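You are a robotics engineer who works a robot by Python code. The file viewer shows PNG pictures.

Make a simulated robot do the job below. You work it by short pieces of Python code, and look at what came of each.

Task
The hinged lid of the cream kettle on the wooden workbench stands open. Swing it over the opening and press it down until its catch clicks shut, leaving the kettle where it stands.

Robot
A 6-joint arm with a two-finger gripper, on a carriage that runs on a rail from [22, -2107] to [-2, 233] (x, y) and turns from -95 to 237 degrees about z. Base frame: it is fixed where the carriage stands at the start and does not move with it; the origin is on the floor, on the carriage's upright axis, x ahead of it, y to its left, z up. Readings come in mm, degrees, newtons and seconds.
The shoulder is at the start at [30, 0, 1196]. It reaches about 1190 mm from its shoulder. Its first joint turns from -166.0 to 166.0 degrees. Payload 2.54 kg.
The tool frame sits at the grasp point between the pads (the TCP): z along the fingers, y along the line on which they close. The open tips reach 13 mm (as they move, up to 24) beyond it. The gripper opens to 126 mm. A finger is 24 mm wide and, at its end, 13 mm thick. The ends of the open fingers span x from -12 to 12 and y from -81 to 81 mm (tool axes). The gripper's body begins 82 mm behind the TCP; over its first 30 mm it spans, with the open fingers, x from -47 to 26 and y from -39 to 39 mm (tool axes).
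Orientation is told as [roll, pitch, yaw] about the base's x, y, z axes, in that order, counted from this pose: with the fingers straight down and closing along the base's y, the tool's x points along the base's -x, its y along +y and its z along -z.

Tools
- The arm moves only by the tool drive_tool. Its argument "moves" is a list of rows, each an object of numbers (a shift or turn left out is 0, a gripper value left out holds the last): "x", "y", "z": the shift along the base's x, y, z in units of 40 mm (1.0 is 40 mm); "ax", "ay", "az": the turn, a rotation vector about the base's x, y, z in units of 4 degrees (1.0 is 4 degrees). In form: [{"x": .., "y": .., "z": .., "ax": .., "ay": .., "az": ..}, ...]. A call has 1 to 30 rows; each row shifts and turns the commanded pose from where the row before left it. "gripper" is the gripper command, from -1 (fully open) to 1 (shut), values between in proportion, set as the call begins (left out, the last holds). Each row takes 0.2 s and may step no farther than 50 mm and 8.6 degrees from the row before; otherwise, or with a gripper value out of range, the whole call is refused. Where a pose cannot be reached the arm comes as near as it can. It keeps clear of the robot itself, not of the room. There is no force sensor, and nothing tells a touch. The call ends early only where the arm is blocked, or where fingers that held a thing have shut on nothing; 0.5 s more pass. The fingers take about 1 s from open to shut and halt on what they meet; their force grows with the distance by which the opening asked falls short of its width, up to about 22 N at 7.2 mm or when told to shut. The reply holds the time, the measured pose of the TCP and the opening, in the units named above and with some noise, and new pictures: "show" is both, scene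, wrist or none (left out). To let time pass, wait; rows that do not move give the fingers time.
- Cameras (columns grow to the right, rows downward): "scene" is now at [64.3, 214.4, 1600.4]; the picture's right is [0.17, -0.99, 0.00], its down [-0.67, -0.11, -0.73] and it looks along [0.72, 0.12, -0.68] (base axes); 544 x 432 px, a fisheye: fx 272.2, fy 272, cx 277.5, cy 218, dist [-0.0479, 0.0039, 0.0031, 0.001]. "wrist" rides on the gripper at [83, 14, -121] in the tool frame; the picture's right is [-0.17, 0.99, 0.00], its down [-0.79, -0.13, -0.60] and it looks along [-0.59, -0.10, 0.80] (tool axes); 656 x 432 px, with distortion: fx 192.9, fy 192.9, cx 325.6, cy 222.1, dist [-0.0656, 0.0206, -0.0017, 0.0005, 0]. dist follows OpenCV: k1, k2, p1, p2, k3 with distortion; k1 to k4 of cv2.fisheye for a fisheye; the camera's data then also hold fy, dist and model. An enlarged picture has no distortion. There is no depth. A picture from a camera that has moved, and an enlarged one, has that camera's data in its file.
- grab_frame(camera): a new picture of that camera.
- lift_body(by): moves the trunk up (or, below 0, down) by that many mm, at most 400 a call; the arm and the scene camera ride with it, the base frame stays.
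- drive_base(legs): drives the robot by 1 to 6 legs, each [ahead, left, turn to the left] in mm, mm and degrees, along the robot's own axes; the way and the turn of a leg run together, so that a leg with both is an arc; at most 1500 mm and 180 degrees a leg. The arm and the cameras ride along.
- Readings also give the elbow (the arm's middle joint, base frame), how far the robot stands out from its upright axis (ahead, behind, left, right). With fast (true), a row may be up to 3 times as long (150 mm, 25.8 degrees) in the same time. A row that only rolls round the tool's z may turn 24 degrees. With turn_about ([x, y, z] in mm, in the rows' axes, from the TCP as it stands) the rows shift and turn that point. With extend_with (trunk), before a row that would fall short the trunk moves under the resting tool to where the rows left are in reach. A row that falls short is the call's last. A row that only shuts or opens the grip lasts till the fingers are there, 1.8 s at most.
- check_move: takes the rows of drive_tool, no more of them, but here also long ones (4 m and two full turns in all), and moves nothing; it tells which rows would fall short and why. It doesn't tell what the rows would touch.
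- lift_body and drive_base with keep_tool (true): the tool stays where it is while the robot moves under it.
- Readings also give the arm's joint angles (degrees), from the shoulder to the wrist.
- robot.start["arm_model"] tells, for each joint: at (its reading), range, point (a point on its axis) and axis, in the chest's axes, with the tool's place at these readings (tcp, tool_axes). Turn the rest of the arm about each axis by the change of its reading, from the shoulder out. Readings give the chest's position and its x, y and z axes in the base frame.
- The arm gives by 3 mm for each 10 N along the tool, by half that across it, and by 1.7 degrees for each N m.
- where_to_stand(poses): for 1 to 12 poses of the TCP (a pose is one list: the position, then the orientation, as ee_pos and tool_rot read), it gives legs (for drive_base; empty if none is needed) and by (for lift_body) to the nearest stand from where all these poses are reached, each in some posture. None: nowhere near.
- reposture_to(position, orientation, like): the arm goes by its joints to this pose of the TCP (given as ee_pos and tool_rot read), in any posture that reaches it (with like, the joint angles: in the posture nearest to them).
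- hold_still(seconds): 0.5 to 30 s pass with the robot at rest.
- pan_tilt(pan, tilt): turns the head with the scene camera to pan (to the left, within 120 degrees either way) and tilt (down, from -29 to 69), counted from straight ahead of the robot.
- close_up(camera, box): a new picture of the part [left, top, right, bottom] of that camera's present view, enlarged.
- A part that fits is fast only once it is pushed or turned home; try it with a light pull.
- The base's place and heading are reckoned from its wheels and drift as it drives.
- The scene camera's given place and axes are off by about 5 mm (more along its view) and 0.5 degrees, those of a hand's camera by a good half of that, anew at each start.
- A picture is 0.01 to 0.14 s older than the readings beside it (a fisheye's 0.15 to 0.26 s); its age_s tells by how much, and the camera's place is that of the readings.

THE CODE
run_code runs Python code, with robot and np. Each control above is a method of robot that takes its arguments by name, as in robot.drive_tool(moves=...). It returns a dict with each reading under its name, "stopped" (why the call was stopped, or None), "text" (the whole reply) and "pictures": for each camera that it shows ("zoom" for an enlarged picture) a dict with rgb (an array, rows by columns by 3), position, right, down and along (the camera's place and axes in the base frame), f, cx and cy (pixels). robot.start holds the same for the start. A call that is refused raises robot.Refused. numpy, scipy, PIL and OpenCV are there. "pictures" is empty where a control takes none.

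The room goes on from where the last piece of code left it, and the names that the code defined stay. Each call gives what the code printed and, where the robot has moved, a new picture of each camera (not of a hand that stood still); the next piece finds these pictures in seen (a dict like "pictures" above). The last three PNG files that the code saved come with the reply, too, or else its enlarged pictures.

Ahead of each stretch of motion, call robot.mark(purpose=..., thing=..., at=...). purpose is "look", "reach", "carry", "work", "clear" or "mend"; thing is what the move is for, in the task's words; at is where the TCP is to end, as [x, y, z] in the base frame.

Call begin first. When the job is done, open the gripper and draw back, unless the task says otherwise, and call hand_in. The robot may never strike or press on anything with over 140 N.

Request:
begin()

```text
The code runs in /workdir/runs/start0.
time_s: 0.0
ee_pos: [390.4, 300.1, 1287.7]
tool_rot: [0.0, 0.1, 0.1]
opening: 124.8
joint angles: [-39.7, -3.3, 0.0, 106.6, 0.0, 90.0, 39.7]
elbow: [9.7, -14.6, 1644.7]
trunk travel left (down, up): [-416.0, 74.0]
robot x, y, heading: [0.7, -1.0, -0.0]
stands out: [445.0, 238.0, 465.0, 2338.0]
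chest position: [-0.4, -0.9, 1195.7]
chest axes: [[1.0, 0.0, 0.0], [0.0, 1.0, 0.0], [0.0, 0.0, 1.0]]
head pan, tilt: [9.7, 42.9]
at 0 s; pictures: scene, wrist
```

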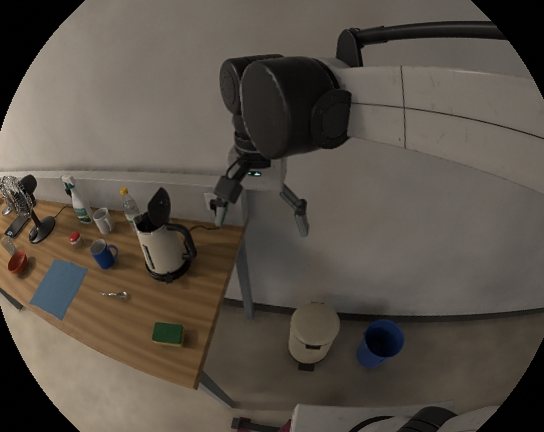

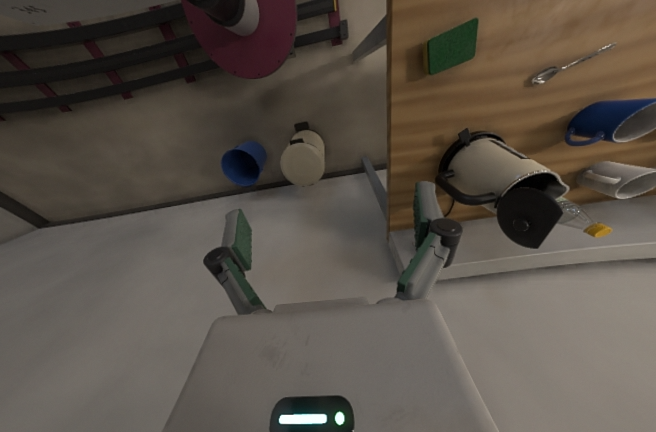

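```python
import json
print({k:(v if k!='pictures' else None) for k,v in robot.start.items()})
for c,p in robot.start['pictures'].items():
    print(c,{k:v for k,v in p.items() if k!='rgb'})
from PIL import Image
z1=robot.close_up(camera='scene',box=[110,175,220,295])['pictures']['zoom']
z2=robot.close_up(camera='wrist',box=[425,115,595,265])['pictures']['zoom']
for z in (z1,z2): print(z['rgb'].shape,{k:v for k,v in z.items() if k!='rgb'})
Image.fromarray(z1['rgb']).save('z1.png');Image.fromarray(z2['rgb']).save('z2.png')
```

```text
{'stopped': None, 'text': 'time_s: 0.0\nee_pos: [390.4, 300.1, 1287.7]\ntool_rot: [0.0, 0.1, 0.1]\nopening: 124.8\njoint angles: [-39.7, -3.3, 0.0, 106.6, 0.0, 90.0, 39.7]\nelbow: [9.7, -14.6, 1644.7]\ntrunk travel left (down, up): [-416.0, 74.0]\nrobot x, y, heading: [0.7, -1.0, -0.0]\nstands out: [445.0, 238.0, 465.0, 2338.0]\nchest position: [-0.4, -0.9, 1195.7]\nchest axes: [[1.0, 0.0, 0.0], [0.0, 1.0, 0.0], [0.0, 0.0, 1.0]]\nhead pan, tilt: [9.7, 42.9]', 'time_s': 0.0, 'ee_pos': [390.4, 300.1, 1287.7], 'tool_rot': [0.0, 0.1, 0.1], 'opening': 124.8, 'joint angles': [-39.7, -3.3, 0.0, 106.6, 0.0, 90.0, 39.7], 'elbow': [9.7, -14.6, 1644.7], 'trunk travel left (down, up)': [-416.0, 74.0], 'robot x, y, heading': [0.7, -1.0, -0.0], 'stands out': [445.0, 238.0, 465.0, 2338.0], 'chest position': [-0.4, -0.9, 1195.7], 'chest axes': [[1.0, 0.0, 0.0], [0.0, 1.0, 0.0], [0.0, 0.0, 1.0]], 'head pan, tilt': [9.7, 42.9], 'pictures': None, 'arm_model': {'at': [-39.67, -3.29, 0.0, 106.57, 0.0, 90.0, 39.67], 'range': [[-164.0, 164.0], [-52.0, 84.0], [0.0, 0.0], [28.0, 167.0], [-164.0, 164.0], [-115.0, 115.0], [-172.0, 172.0]], 'point': [[30.0, 0.0, -178.0], [30.0, 0.0, 0.0], [24.1, -4.9, 133.9], [10.2, -16.4, 446.5], [314.8, 236.2, 328.7], [391.7, 300.0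, 328.7], [391.7, 300.0, 263.7]], 'axis': [[0.0, 0.0, -1.0], [0.0, 0.0, 0.0], [0.0, 0.0, 0.0], [0.0, 0.0, 0.0], [0.7697, 0.6384, 0.0], [-0.6384, 0.7697, -0.0001], [0.0001, 0.0, -1.0]], 'slides': [False, False, False, False, False, False, False], 'tcp': [391.8, 300.0, 93.0], 'tool_axes': [[-1.0, 0.0, -0.0001], [0.0, 1.0, 0.0], [0.0001, 0.0, -1.0]]}}
scene {'position': array([  64.3,  214.4, 1600.4]), 'right': array([ 0.1688, -0.9856,  0.    ]), 'down': array([-0.6711, -0.1149, -0.7324]), 'along': array([ 0.7219,  0.1236, -0.6809]), 'f': 272.2, 'cx': 277.5, 'cy': 218.0, 'fy': 272.0, 'dist': array([-0.0479,  0.0039,  0.0031,  0.001 ]), 'model': 'fisheye', 'age_s': 0.244}
wrist {'position': array([ 308.1,  314.4, 1409.1]), 'right': array([1.677e-01, 9.859e-01, 3.000e-04]), 'down': array([ 0.7904, -0.1347,  0.5976]), 'along': array([ 0.5892, -0.0999, -0.8018]), 'f': 192.9, 'cx': 325.6, 'cy': 222.1, 'fy': 192.9, 'dist': array([-0.0656,  0.0206, -0.0017,  0.0005,  0.    ]), 'model': 'radial', 'age_s': 0.104}
(544, 544, 3) {'position': array([  64.3,  214.4, 1600.4]), 'right': array([ 0.1688, -0.9856,  0.    ]), 'down': array([-0.6711, -0.1149, -0.7324]), 'along': array([ 0.7219,  0.1236, -0.6809]), 'f': 1011.9, 'cx': 761.8, 'cy': 191.7, 'age_s': 0.244}
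(437, 656, 3) {'position': array([ 308.1,  314.4, 1409.1]), 'right': array([1.677e-01, 9.859e-01, 3.000e-04]), 'down': array([ 0.7904, -0.1347,  0.5976]), 'along': array([ 0.5892, -0.0999, -0.8018]), 'f': 535.3, 'cx': -203.1, 'cy': 310.7, 'age_s': 0.104}
at 0 s; pictures: z1.png, z2.png
```

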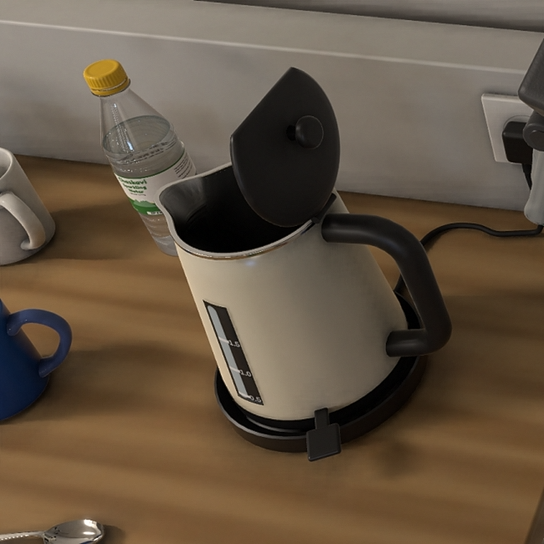

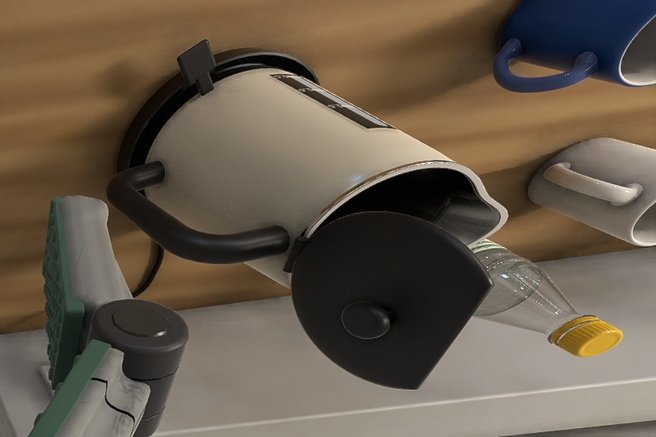

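```python
z3=robot.close_up(camera='scene',box=[128,183,188,243])['pictures']['zoom']
z4=robot.close_up(camera='wrist',box=[478,165,588,255])['pictures']['zoom']
for z in (z3,z4): print(z['rgb'].shape,{k:v for k,v in z.items() if k!='rgb'})
def up(z,name,s=2,gamma=0.6):
    a=(255*(z['rgb']/255.)**gamma).astype(np.uint8)
    im=Image.fromarray(a); im=im.resize((im.width*s,im.height*s),Image.LANCZOS); im.save(name); return im
up(z3,'z3.png');up(z4,'z4.png')
```

```text
(544, 544, 3) {'position': array([  64.3,  214.4, 1600.4]), 'right': array([ 0.1688, -0.9856,  0.    ]), 'down': array([-0.6711, -0.1149, -0.7324]), 'along': array([ 0.7219,  0.1236, -0.6809]), 'f': 1909.2, 'cx': 1198.7, 'cy': 312.1, 'age_s': 0.244}
(437, 656, 3) {'position': array([ 308.1,  314.4, 1409.1]), 'right': array([1.677e-01, 9.859e-01, 3.000e-04]), 'down': array([ 0.7904, -0.1347,  0.5976]), 'along': array([ 0.5892, -0.0999, -0.8018]), 'f': 889.9, 'cx': -670.2, 'cy': 274.9, 'age_s': 0.104}
at 0 s; pictures: z3.png, z4.png
```

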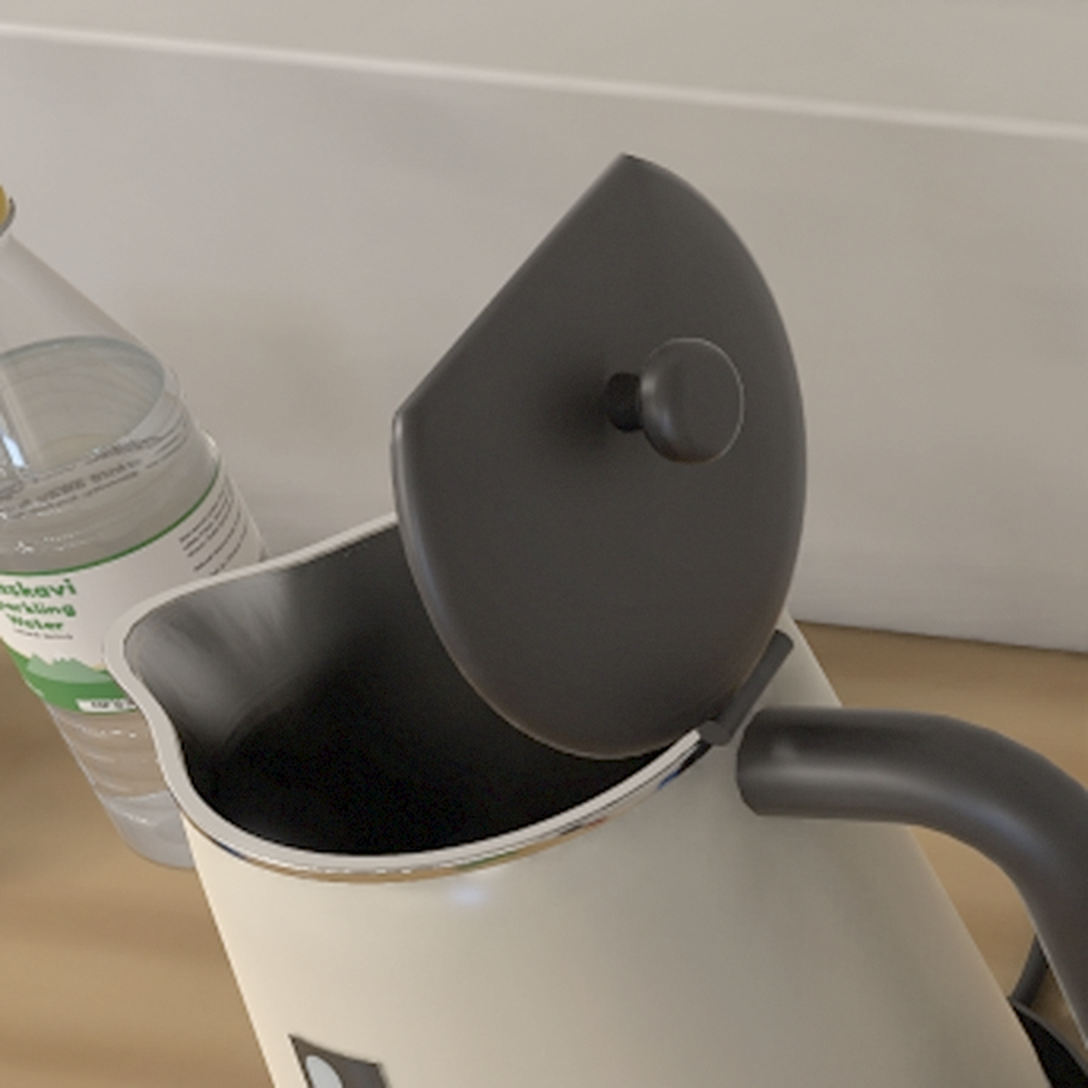

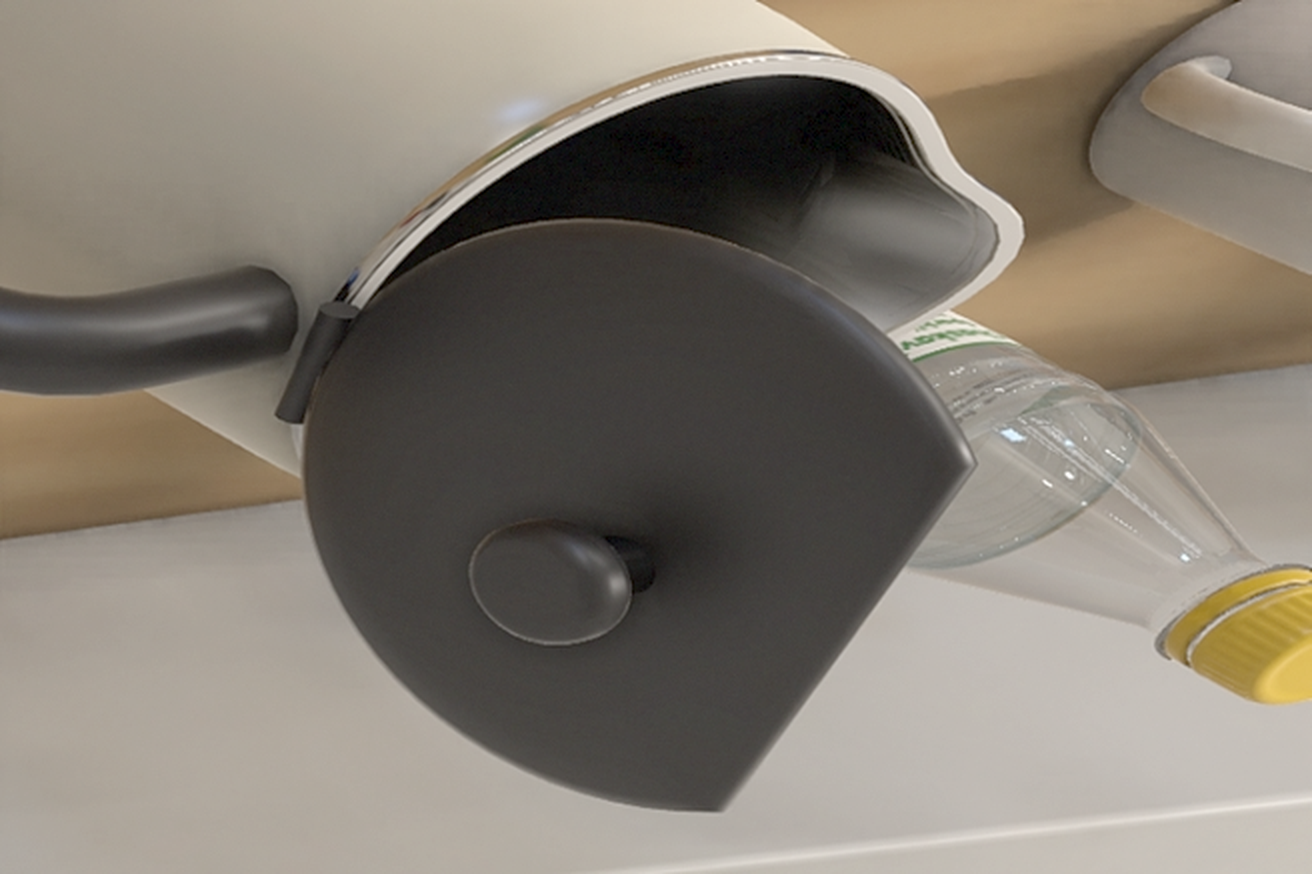

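```python
np.set_printoptions(precision=1,suppress=True)
def ray(z,u,v,s=1):
    u=(u+.5)/s-.5; v=(v+.5)/s-.5
    d=z['along']+z['right']*(u-z['cx'])/z['f']+z['down']*(v-z['cy'])/z['f']
    return np.array(z['position'],float),d/np.linalg.norm(d)
def tri(*rs):
    A=np.zeros((3,3));b=np.zeros(3)
    for o,d in rs:
        M=np.eye(3)-np.outer(d,d);A+=M;b+=M@o
    p=np.linalg.solve(A,b)
    return p,[round(float(np.linalg.norm(np.cross(p-o,d))),1) for o,d in rs]
def proj(z,P,s=1):
    q=np.atleast_2d(P)-z['position']
    w=q@z['along']
    uv=np.stack([z['cx']+z['f']*(q@z['right'])/w,z['cy']+z['f']*(q@z['down'])/w],-1)
    return (uv+.5)*s-.5
pts={'cornerNear':((397,414),(975,462)),'cornerFar':((625,154),(722,811)),'knob':((693,400),(551,582)),
'hingeNear':((714,733),(340,310)),'hingeFar':((783,638),(290,415)),'spout':((108,640),(1022,235)),'stem':((622,402),(634,563))}
P={}
for k,(a,b) in pts.items():
    P[k],e=tri(ray(z3,*a,2),ray(z4,*b,2));print(k,P[k],e)
for k,(a,b) in {'cap':((103,72),(596,340)),'sw1':((309,461),(207,39)),'sw2':((341,452),(178,57))}.items():
    P[k],e=tri(ray(z1,*a),ray(z2,*b));print(k,P[k],e)
```

```text
cornerNear [ 529.9  661.4 1162.2] [4.9, 4.9]
cornerFar [ 601.5  652.  1169.8] [4.9, 4.9]
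knob [ 568.2  631.7 1138.8] [5.1, 5.1]
hingeNear [ 568.   659.5 1044.3] [5.0, 5.0]
hingeFar [ 593.9  655.7 1048. ] [4.7, 4.7]
spout [ 567.7  794.4 1050.5] [5.2, 5.2]
stem [ 565.8  645.1 1138.6] [5.3, 5.3]
cap [ 704.   931.4 1057.4] [5.2, 5.2]
sw1 [467.5 677.1 848.7] [3.7, 3.7]
sw2 [479.1 653.2 850.4] [3.5, 3.5]
at 0 s; pictures: none, as the robot has not moved
```

```python
def onz(r,z):
    o,d=r; return o+d*(z-o[2])/d[2]
from scipy.optimize import least_squares
rim3=[(200,812),(240,843),(300,860),(380,864),(460,855),(540,831),(610,798),(670,757),(380,522),(330,544)]
rim4=[(362,292),(400,250),(450,203),(520,152),(600,110),(680,82),(760,66),(830,68),(880,85)]
for z,rim,i in((z3,rim3,0),(z4,rim4,1)):
  for h in (1000,1048,1090):
    Q=np.array([onz(ray(z,*p,2),h) for p in rim])
    s=least_squares(lambda x:np.hypot(Q[:,0]-x[0],Q[:,1]-x[1])-x[2],[*Q[:,:2].mean(0),60])
    a=onz(ray(z,*pts['hingeNear'][i],2),h+3);b=onz(ray(z,*pts['hingeFar'][i],2),h+3);sp=onz(ray(z,*pts['spout'][i],2),h)
    c1=onz(ray(z,*pts['cornerNear'][i],2),h+110);c2=onz(ray(z,*pts['cornerFar'][i],2),h+110)
    ang=lambda d:round(np.degrees(np.arctan2(d[1],d[0])),1)
    print(i,h,s.x,np.abs(s.fun).max().round(1),'hinge',(a+b)/2,ang(b-a),'spout',sp,ang(sp-(a+b)/2),'edge',ang(c2-c1),ang(s.x[:2]-(a+b)[:2]/2))
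sc=robot.grab_frame(camera='scene')['pictures']['scene']; wr=robot.grab_frame(camera='wrist')['pictures']['wrist']
z5=robot.close_up(camera='scene',box=[0,150,280,430])['pictures']['zoom']
z6=robot.close_up(camera='wrist',box=[330,0,656,280])['pictures']['zoom']
up(z5,'z5.png');up(z6,'z6.png')
```

```text
0 1000 [613.5 755.1  63.3] 0.4 hinge [ 615.1  686.7 1003. ] -0.9 spout [ 606.9  841.5 1000. ] 93.0 edge -0.4 91.3
0 1048 [569.6 711.9  58.2] 0.3 hinge [ 570.8  648.7 1051. ] -0.9 spout [ 563.5  791.3 1048. ] 92.9 edge -0.4 91.1
0 1090 [531.2 674.1  53.8] 0.3 hinge [ 532.1  615.5 1093. ] -0.9 spout [ 525.5  747.5 1090. ] 92.9 edge -0.4 90.9
1 1000 [617.6 776.5  66.9] 0.4 hinge [ 619.3  704.7 1003. ] -1.5 spout [ 611.   870.1 1000. ] 92.9 edge 0.3 91.3
1 1048 [581.3 722.3  59. ] 0.3 hinge [ 582.5  658.6 1051. ] -1.5 spout [ 575.5  804.9 1048. ] 92.7 edge 0.3 91.1
1 1090 [549.5 674.9  52.2] 0.3 hinge [ 550.3  618.2 1093. ] -1.5 spout [ 544.4  747.8 1090. ] 92.6 edge 0.3 90.8
at 0 s; pictures: z5.png, z6.png
```

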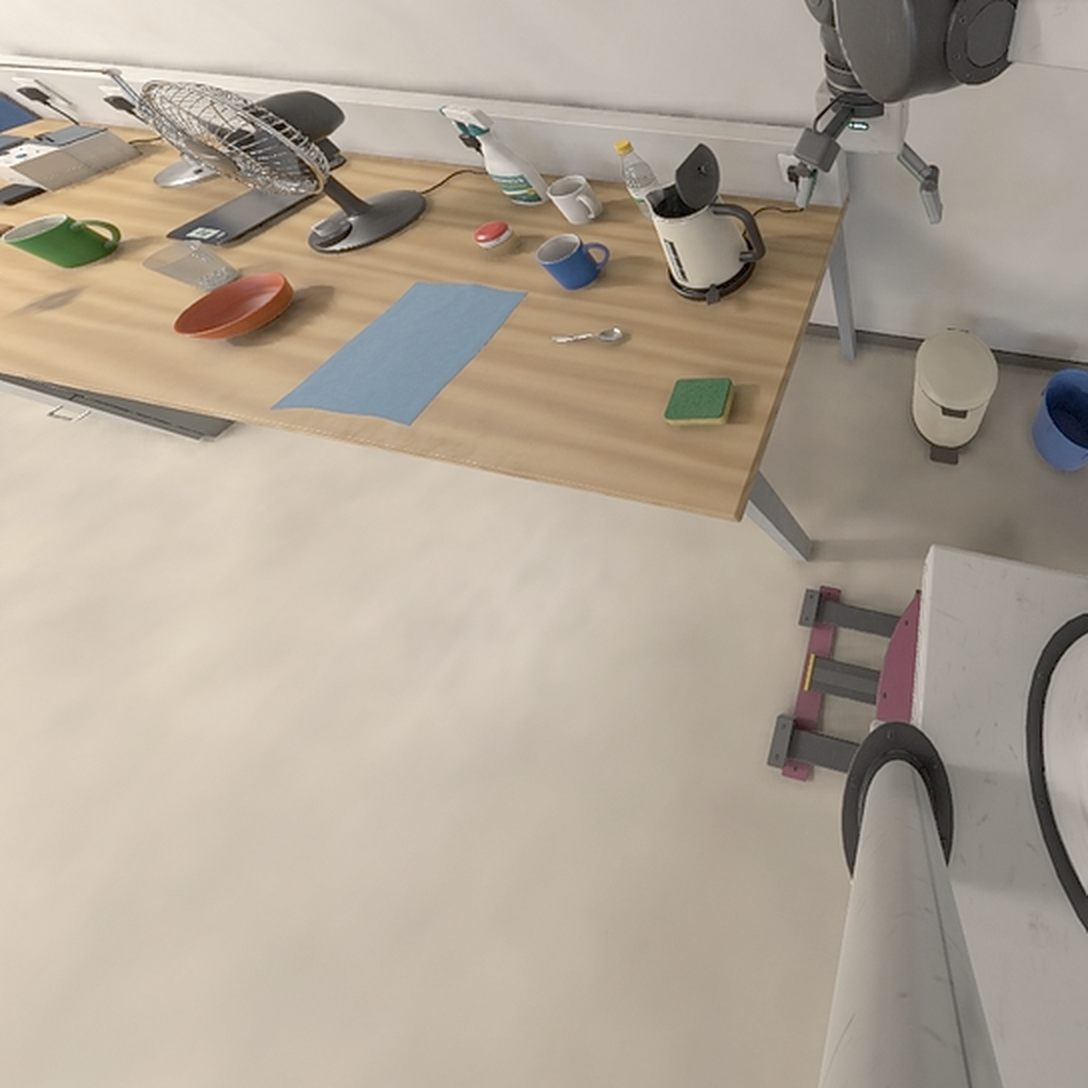

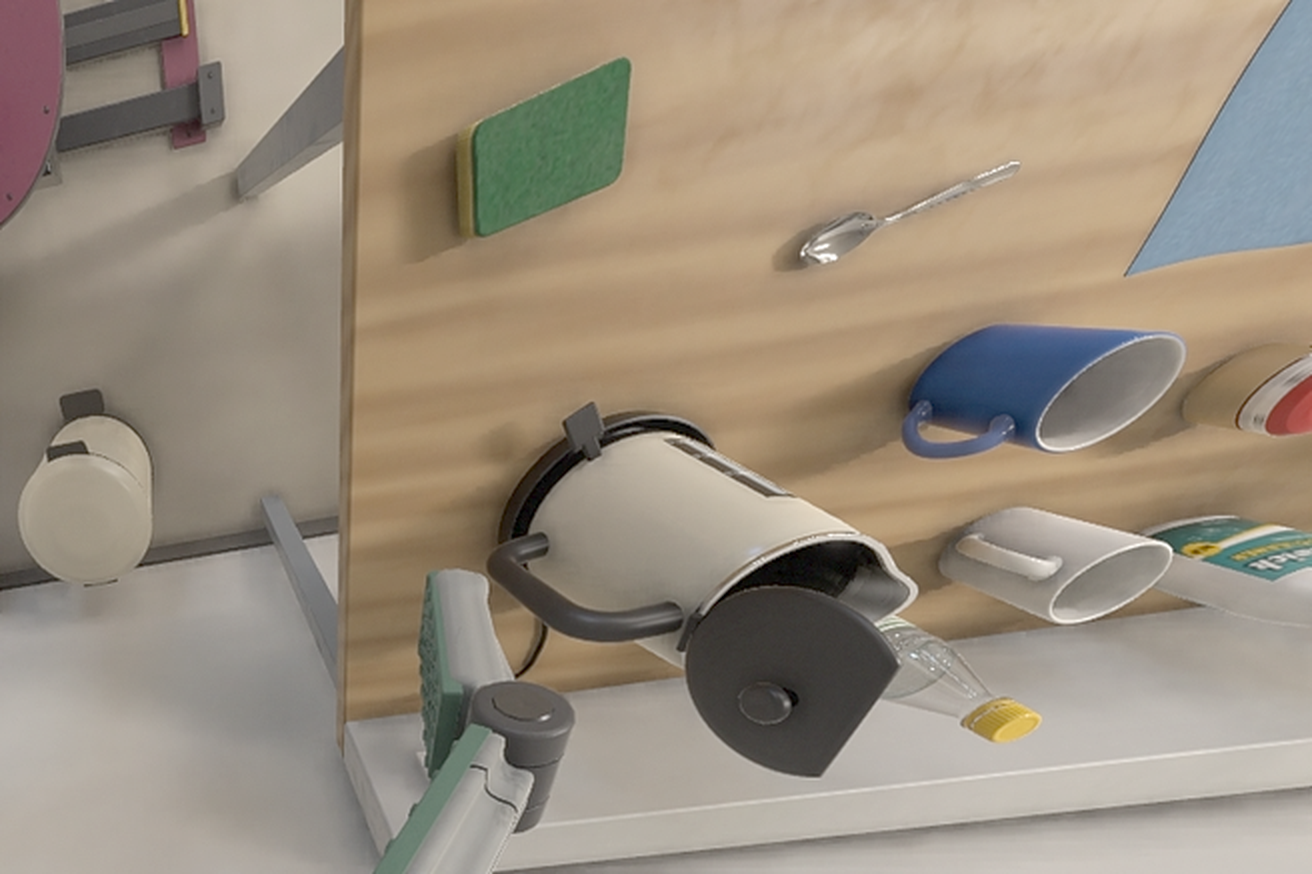

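```python
cur=np.array(robot.start['ee_pos'])
def rows_from(way,cur):
    out=[];p=np.array(cur,float)
    for w in way:
        d=(np.array(w,float)-p)/40;out.append(dict(x=float(d[0]),y=float(d[1]),z=float(d[2])));p=np.array(w,float)
    return out
print(robot.check_move(moves=rows_from([(560,540,1190),(570,600,1150),(570,690,1160),(570,725,1100),(570,725,1070),(585,750,1060)],cur))['text'])
print(robot.where_to_stand(poses=[[570,600,1150,0,0,0],[570,725,1080,0,0,0],[585,750,1060,0,0,0]])['text'])
# lid profile in symmetric plane
def onplane(r,p0,n):
    o,d=r; return o+d*((np.array(p0)-o)@n)/(d@n)
for z,i,c in ((z3,0,(556.8,699.3,1062)),(z4,1,(570.7,706.5,1062))):
    n=np.array([np.cos(np.radians(.5)),np.sin(np.radians(.5)),0])
    for k in('knob','stem','spout'): print(i,k,onplane(ray(z,*pts[k][i],2),c,n)-c)
    def f(h):
        a=onz(ray(z,*pts['cornerNear'][i],2),h[0]);b=onz(ray(z,*pts['cornerFar'][i],2),h[0]);return [((a+b)/2-c)@n]
    h=least_squares(f,[1160]).x[0]
    print(onz(ray(z,*pts['cornerNear'][i],2),h)-c,onz(ray(z,*pts['cornerFar'][i],2),h)-c)
```

```text
would fall short: row 1, 2, 3, 4, 5, 6 (row 1: the arm would meet the robot's body; short by 165.0 mm and 0.0 degrees; another posture of the arm reaches the last pose; with extend_with the robot looks for a place from which the rows are in reach)
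legs: [[-2.4, 229.6, 0.0]]
by: 0.0
0 knob [  0.7 -74.8  79.9]
0 stem [  0.5 -59.7  77.4]
0 spout [-0.7 83.4 -5.8]
[-39.2 -47.8 105.3] [ 40.  -48.4 105.3]
1 knob [  0.6 -73.7  80.7]
1 stem [  0.5 -57.7  78.5]
1 spout [-0.8 88.2 -6.5]
[-40.  -47.5 106.2] [ 40.8 -47.1 106.2]
at 0 s; pictures: scene, wrist
```

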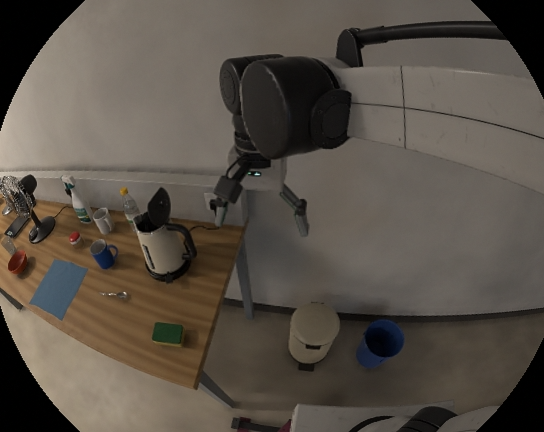

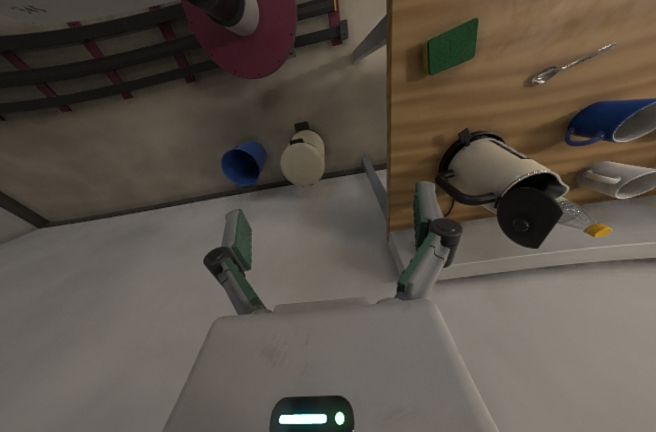

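```python
for h in (600,800,900,1000): print('body corner',onz(ray(z5,933,546,2),h), onz(ray(z5,912,720,2),h))
for h in (820,850): print('bench corner',onz(ray(z5,738,516,2),h),onz(ray(z5,843,208,2),h),onz(ray(z5,0,372,2),h))
print('leg',onz(ray(z5,810,558,2),0),'rail end',onz(ray(z5,805,605,2),30))
off=np.array([-2.4,229.6,0])
way=np.array([(560,560,1190),(570,600,1150),(570,690,1160),(570,725,1100),(570,725,1070),(585,750,1060)])
print(robot.check_move(moves=rows_from(way-off,cur))['text'])
from scipy.spatial.transform import Rotation as Rot
for a in (10,15,20):
  for o in (off,off*0):
    R=Rot.from_euler('z',-a,degrees=True)
    print(a,o,robot.check_move(moves=rows_from(R.apply(way-o),cur))['text'])
```

```text
body corner [196.6 163.7 600. ] [ -8.6 174.5 600. ]
body corner [170.2 173.9 800. ] [  6.  182.4 800. ]
body corner [157.  178.9 900. ] [ 13.3 186.4 900. ]
body corner [ 143.7  184.  1000. ] [  20.6  190.4 1000. ]
bench corner [152.7 467.2 820. ] [816.9 480.5 820. ] [ 122.5 1934.7  820. ]
bench corner [149.3 457.5 850. ] [788.  470.2 850. ] [ 120.3 1868.5  850. ]
leg [188.8 483.4   0. ] rail end [ 92.2 461.5  30. ]
every row is in reach
10 [ -2.4 229.6   0. ] every row is in reach
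10 [-0.  0.  0.] every row is in reach
15 [ -2.4 229.6   0. ] every row is in reach
15 [-0.  0.  0.] every row is in reach
20 [ -2.4 229.6   0. ] every row is in reach
20 [-0.  0.  0.] every row is in reach
at 0 s; pictures: scene, wrist
```

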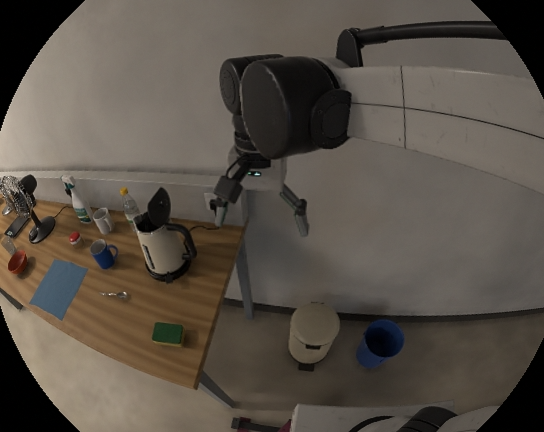

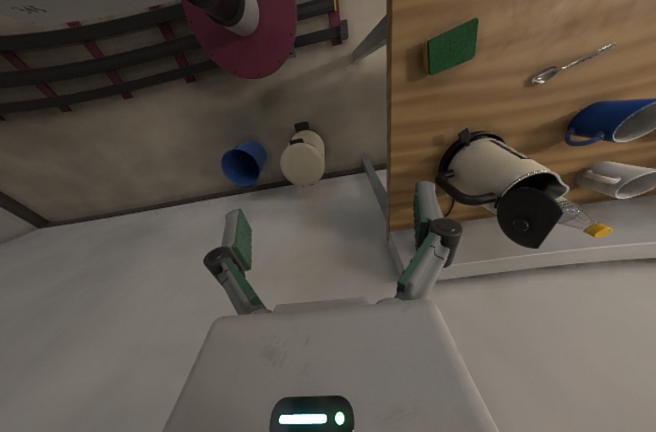

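```python
robot.mark(purpose='reach',thing='lid of the cream kettle',at=[388,529,1288])
r=robot.drive_base(legs=[[-2.4,229.0,0.0]]);print(r['text'])
def proj_full(p,Pw):
    import cv2
    R=np.array([p['right'],p['down'],p['along']]);q=(np.atleast_2d(Pw)-p['position'])@R.T
    K=np.array([[p['f'],0,p['cx']],[0,p.get('fy',p['f']),p['cy']],[0,0,1.]])
    if p.get('model')=='fisheye': uv,_=cv2.fisheye.projectPoints(q[None].astype(float),np.zeros(3),np.zeros(3),K,np.array(p['dist'],float))
    else: uv,_=cv2.projectPoints(q.astype(float),np.zeros(3),np.zeros(3),K,np.array(p['dist'],float))
    return uv.reshape(-1,2)
def zoom_at(cam,c,rad):
    p=robot.grab_frame(camera=cam)['pictures'][cam]
    S=np.random.RandomState(0).randn(300,3);S/=np.linalg.norm(S,axis=1)[:,None]
    uv=proj_full(p,np.array(c)+rad*S);H,W=p['rgb'].shape[:2]
    box=[int(max(0,uv[:,0].min())),int(max(0,uv[:,1].min())),int(min(W,uv[:,0].max())),int(min(H,uv[:,1].max()))]
    return robot.close_up(camera=cam,box=box)['pictures']['zoom']
z7=zoom_at('scene',(560,695,1095),100);z8=zoom_at('wrist',(570,700,1095),100)
up(z7,'z7.png');up(z8,'z8.png')
```

```text
time_s: 2.3
ee_pos: [391.3, 522.9, 1289.6]
tool_rot: [0.0, 0.0, -0.3]
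opening: 124.8
joint angles: [-39.7, -3.3, 0.0, 106.6, 0.0, 90.0, 39.7]
elbow: [9.2, 208.8, 1643.6]
trunk travel left (down, up): [-416.0, 74.0]
robot x, y, heading: [-2.3, 226.3, -0.2]
stands out: [445.0, 238.0, 381.0, 2563.0]
chest position: [-2.6, 224.6, 1196.3]
chest axes: [[1.0, -0.0052, 0.0001], [0.0052, 1.0, 0.0], [-0.0001, 0.0, 1.0]]
head pan, tilt: [9.7, 42.9]
at 2 s; pictures: scene, wrist, z7.png, z8.png
```

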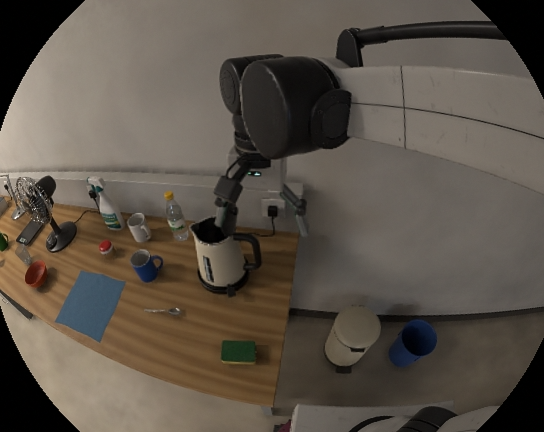

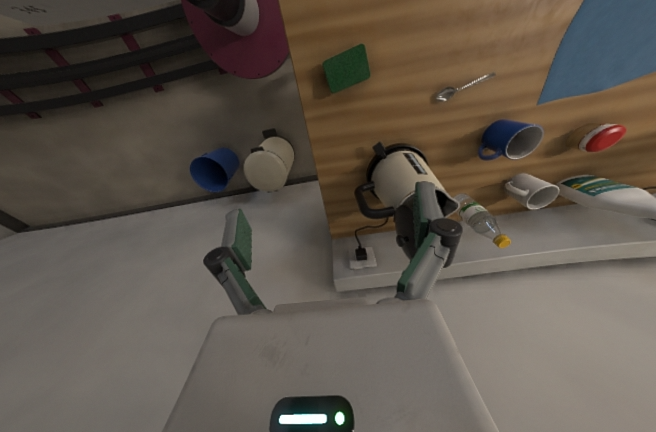

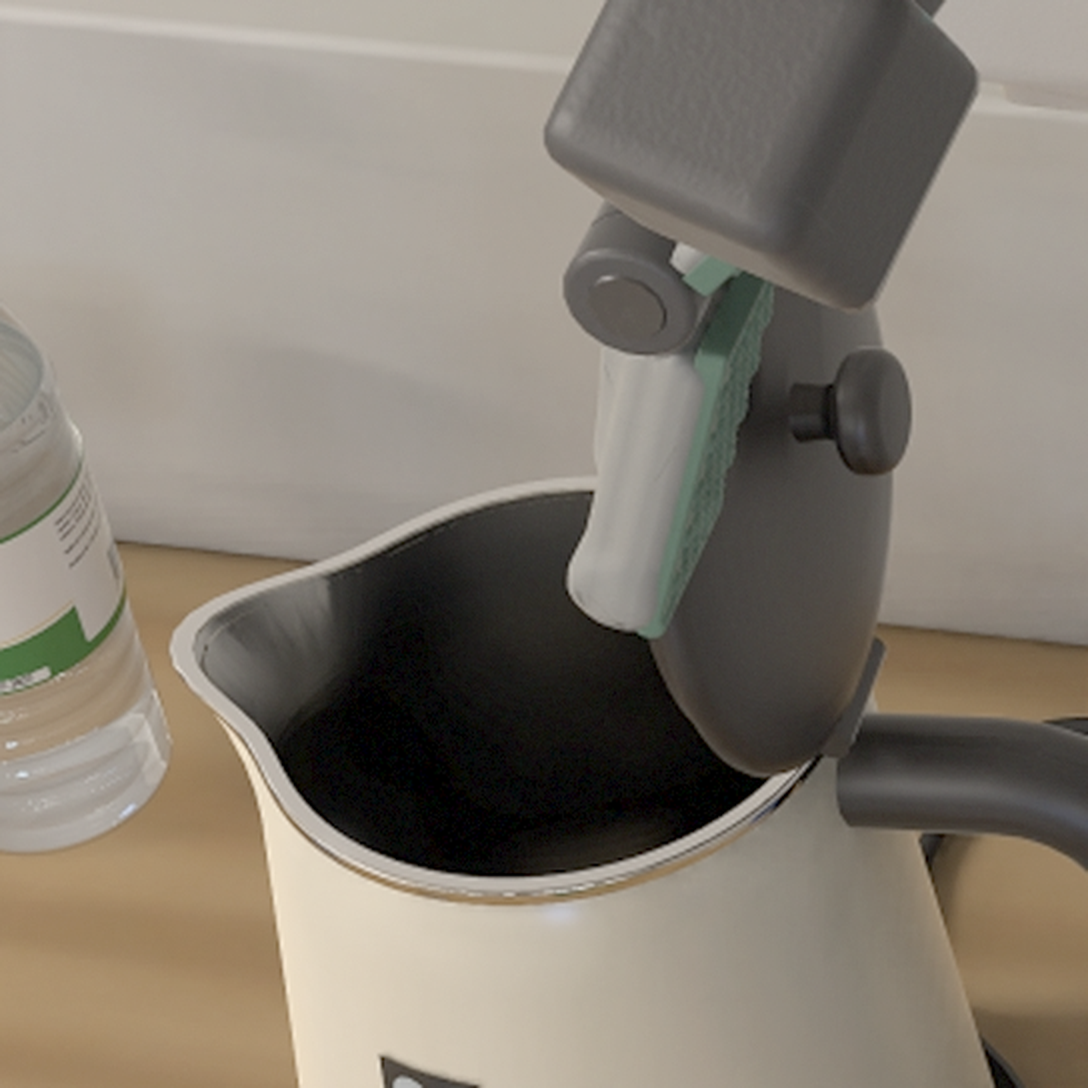

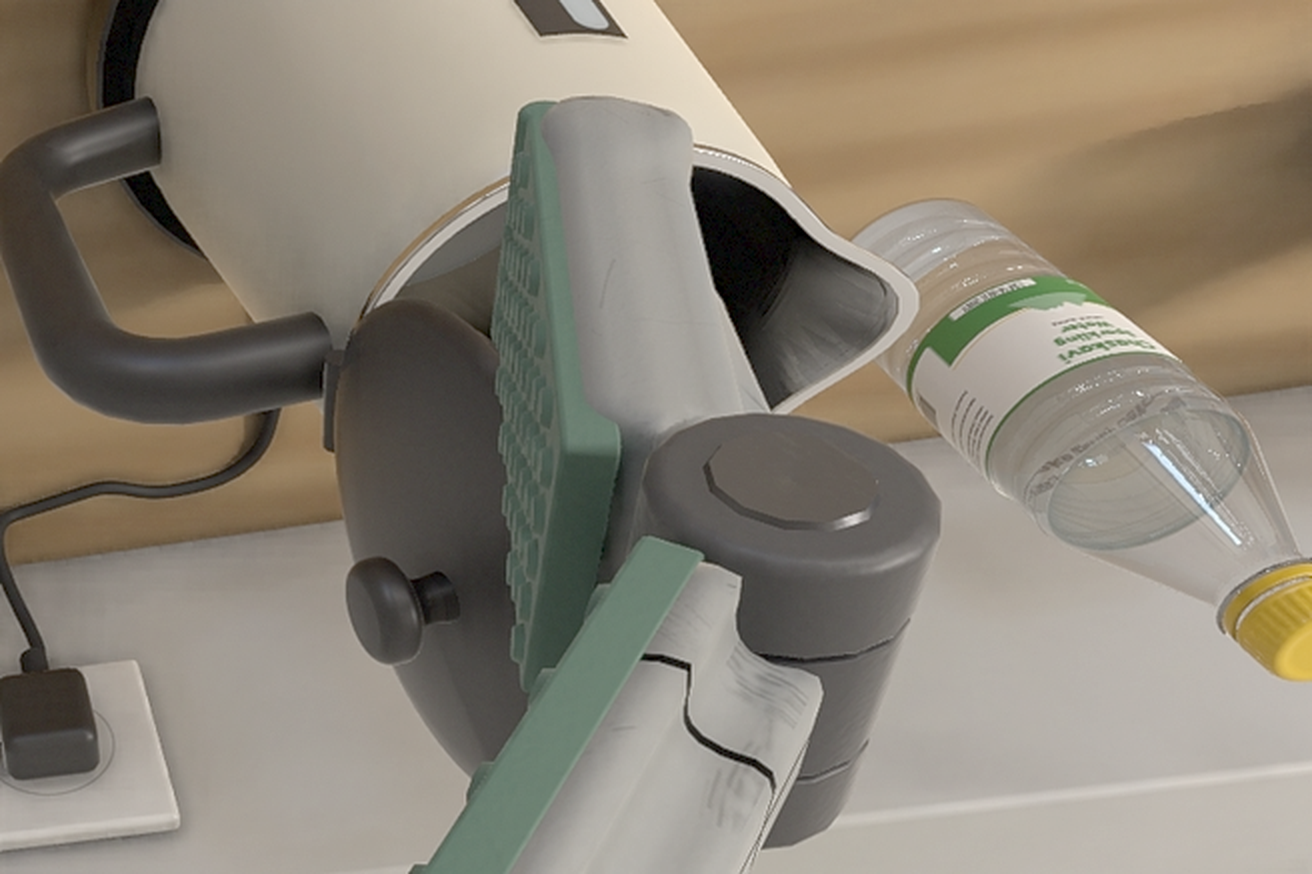

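```python
obs={'knob':((692,400),(551,582),(872,411),(385,610)),
'hingeNear':((714,733),(340,310),(836,750),(338,354)),
'hingeFar':((783,638),(290,415),(876,645),(333,447)),
'spout':((108,640),(1022,235),(171,648),(919,297)),
'stem':((622,402),(634,563),(800,413),(447,596))}
for k,o in obs.items():
    rs=[ray(z,*p,2) for z,p in zip((z3,z4,z7,z8),o)]
    print(k,'scene',*tri(rs[0],rs[2]),'wrist',*tri(rs[1],rs[3]))
for z in (z7,z8):print({k:(np.round(v,4).tolist()) for k,v in z.items() if k!='rgb'})
```

```text
knob scene [ 567.8  633.3 1132.2] [0.0, 0.0] wrist [ 574.6  637.5 1138.2] [0.9, 0.9]
hingeNear scene [ 550.3  643.7 1057.5] [0.2, 0.2] wrist [ 559.3  648.5 1061.1] [1.2, 1.2]
hingeFar scene [ 580.4  644.3 1056.4] [0.1, 0.1] wrist [ 588.2  648.4 1060.9] [0.4, 0.4]
spout scene [ 560.6  787.8 1051.5] [0.2, 0.2] wrist [ 568.3  792.2 1057.1] [0.3, 0.3]
stem scene [ 565.2  646.4 1132.1] [0.0, 0.0] wrist [ 571.9  650.5 1138.7] [0.7, 0.7]
{'position': [63.1, 438.7, 1600.4], 'right': [0.1637, -0.9865, 0.0], 'down': [-0.6716, -0.1114, -0.7325], 'along': [0.7226, 0.1199, -0.6808], 'f': 1899.2, 'cx': 729.6, 'cy': 253.0, 'age_s': 0.229}
{'position': [306.5, 538.3, 1408.4], 'right': [0.1695, 0.9855, -0.0003], 'down': [0.7901, -0.1358, 0.5979], 'along': [0.5892, -0.1015, -0.8017], 'f': 818.9, 'cx': -129.2, 'cy': 224.1, 'age_s': 0.089}
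at 2 s; pictures: none, as the robot has not moved
```

```python
cur=np.array(robot.grab_frame(camera='wrist').get('ee_pos',r['ee_pos']));print(cur)
cur=(cur+np.array(r['ee_pos']))/2
tgt=np.array([573,592,1156.])
n=8;s=np.arange(1,n+1)/n;s=s*s*(3-2*s)
rows=rows_from([cur+(tgt-cur)*k for k in s],cur)
print(robot.check_move(moves=rows+rows_from([(573,690,1170),(573,730,1090)],tgt))['text'])
robot.mark(purpose='reach',thing='lid of the cream kettle',at=tgt.tolist())
r=robot.drive_tool(moves=rows,gripper=1);print(r['text'])
z9=zoom_at('scene',(565,670,1110),110);z10=zoom_at('wrist',(573,675,1110),110)
up(z9,'z9.png');up(z10,'z10.png')
```

```text
[ 391.3  522.9 1289.6]
every row is in reach
time_s: 4.4
ee_pos: [573.3, 593.0, 1154.9]
tool_rot: [0.0, 0.0, -0.3]
opening: 0.0
joint angles: [-34.4, 26.5, 0.0, 119.7, 0.0, 90.0, 34.4]
elbow: [192.3, 338.0, 1597.3]
joints allow a turn about the tool's z of: [130.0, -200.0]
trunk travel left (down, up): [-416.0, 74.0]
robot x, y, heading: [-2.3, 226.4, -0.2]
stands out: [626.0, 238.0, 424.0, 2563.0]
chest position: [-2.3, 224.7, 1196.3]
chest axes: [[1.0, -0.0053, -0.0001], [0.0053, 1.0, 0.0], [0.0001, 0.0, 1.0]]
head pan, tilt: [9.7, 42.9]
at 4 s; pictures: scene, wrist, z9.png, z10.png
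```

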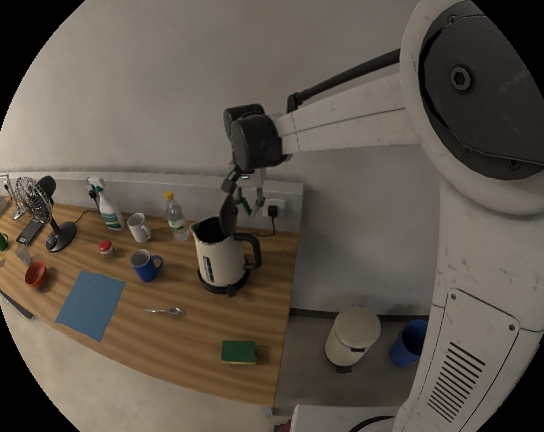

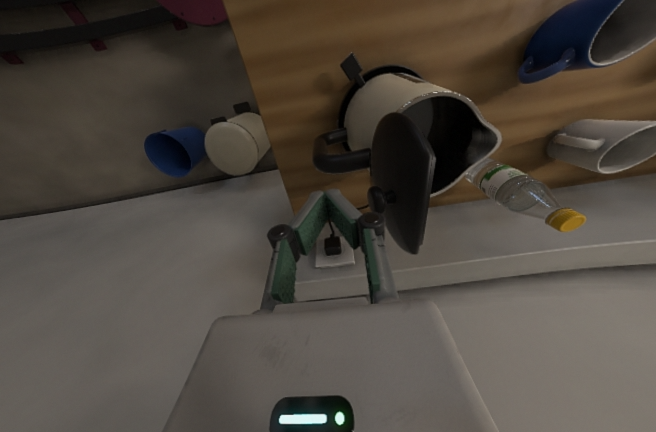

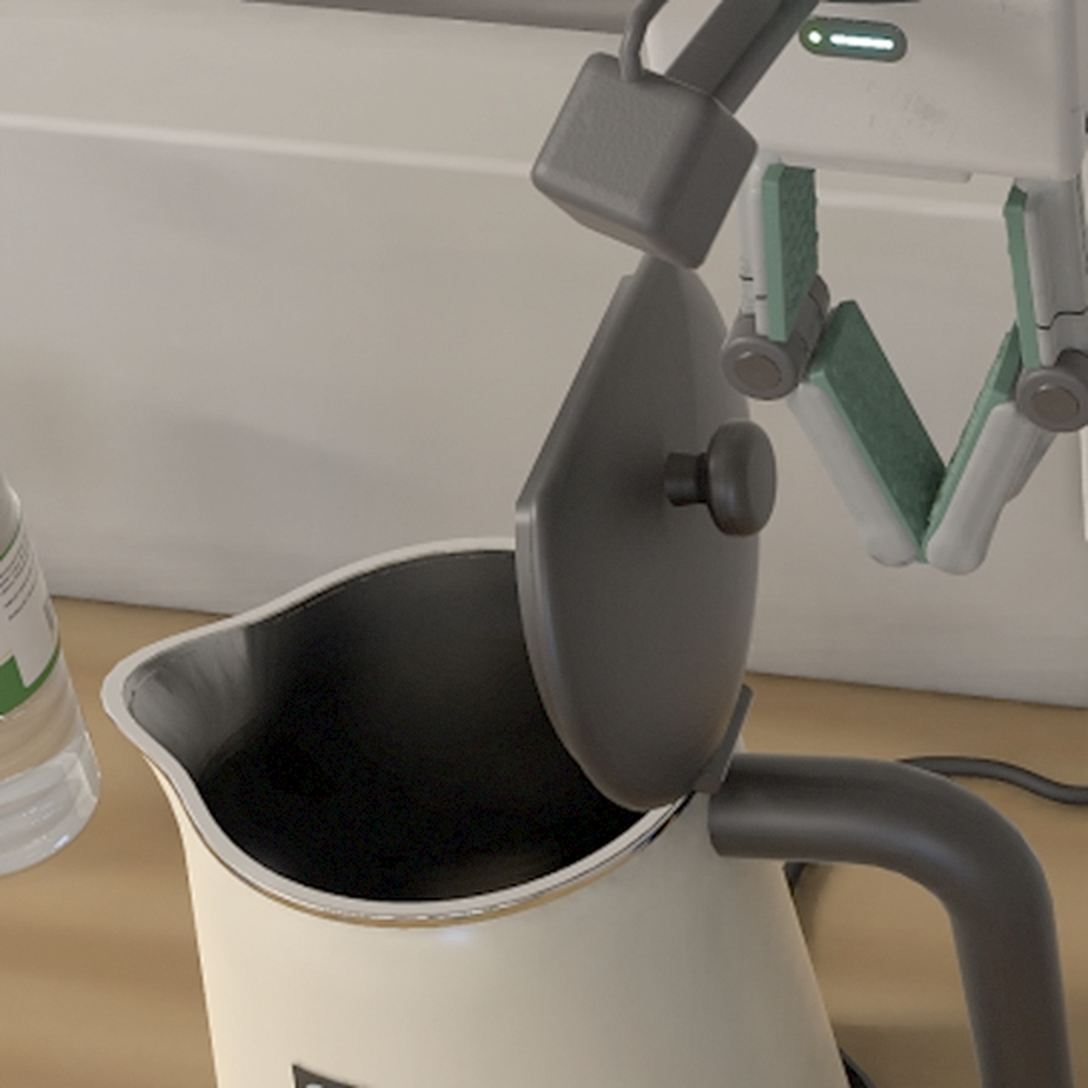

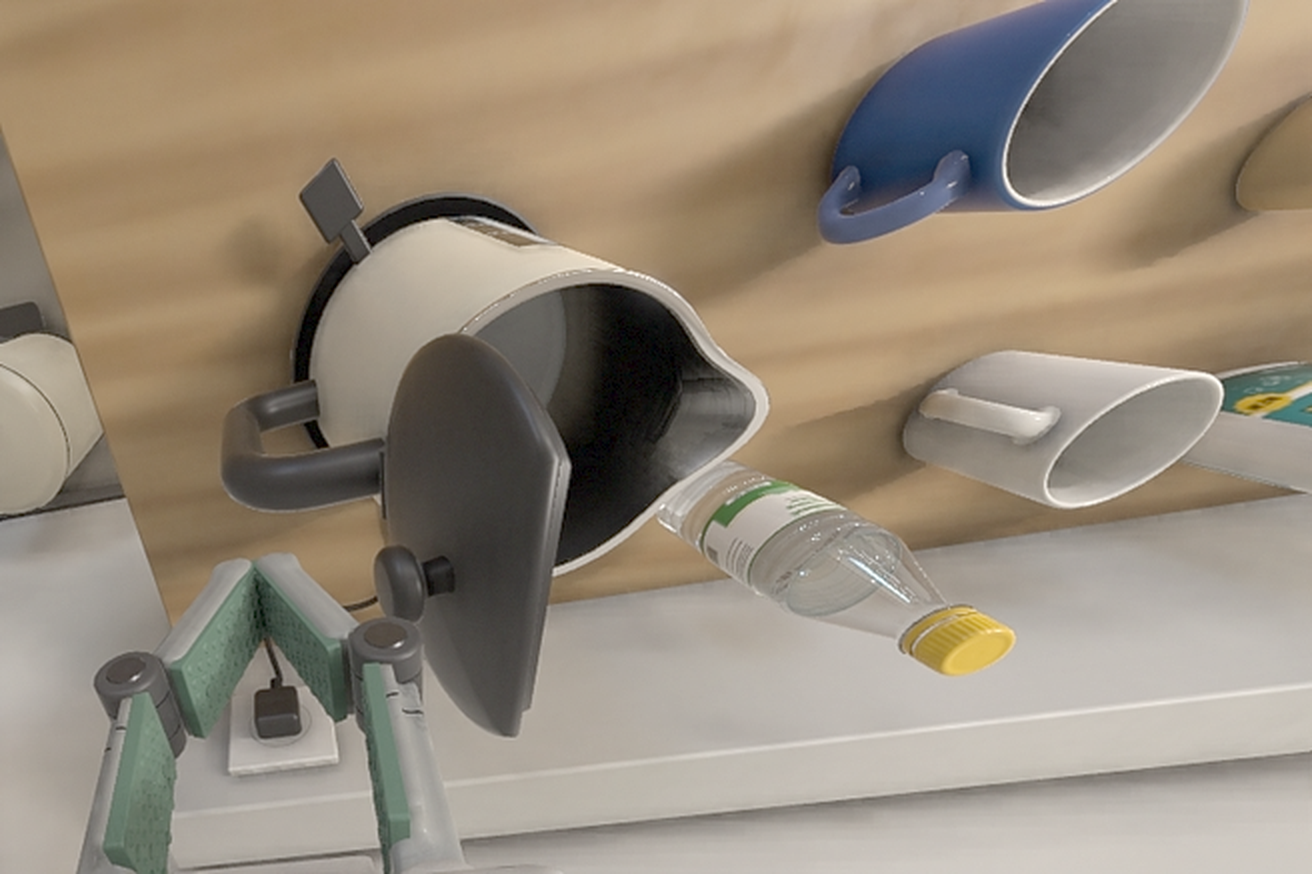

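```python
z11=robot.close_up(camera='wrist',box=[262,140,452,266])['pictures']['zoom']
z12=robot.close_up(camera='scene',box=[215,180,272,237])['pictures']['zoom']
up(z11,'z11.png');up(z12,'z12.png')
for z in (z11,z12):print({k:(np.round(v,4).tolist()) for k,v in z.items() if k!='rgb'})
```

```text
{'position': [490.3, 608.0, 1276.8], 'right': [0.1707, 0.9853, -0.0014], 'down': [0.7896, -0.1359, 0.5984], 'along': [0.5894, -0.1034, -0.8013], 'f': 648.7, 'cx': 217.4, 'cy': 284.6, 'age_s': 0.113}
{'position': [63.4, 438.9, 1600.4], 'right': [0.1636, -0.9865, 0.0], 'down': [-0.6717, -0.1114, -0.7324], 'along': [0.7225, 0.1198, -0.6809], 'f': 2029.4, 'cx': 532.2, 'cy': 344.9, 'age_s': 0.219}
at 4 s; pictures: z11.png, z12.png
```

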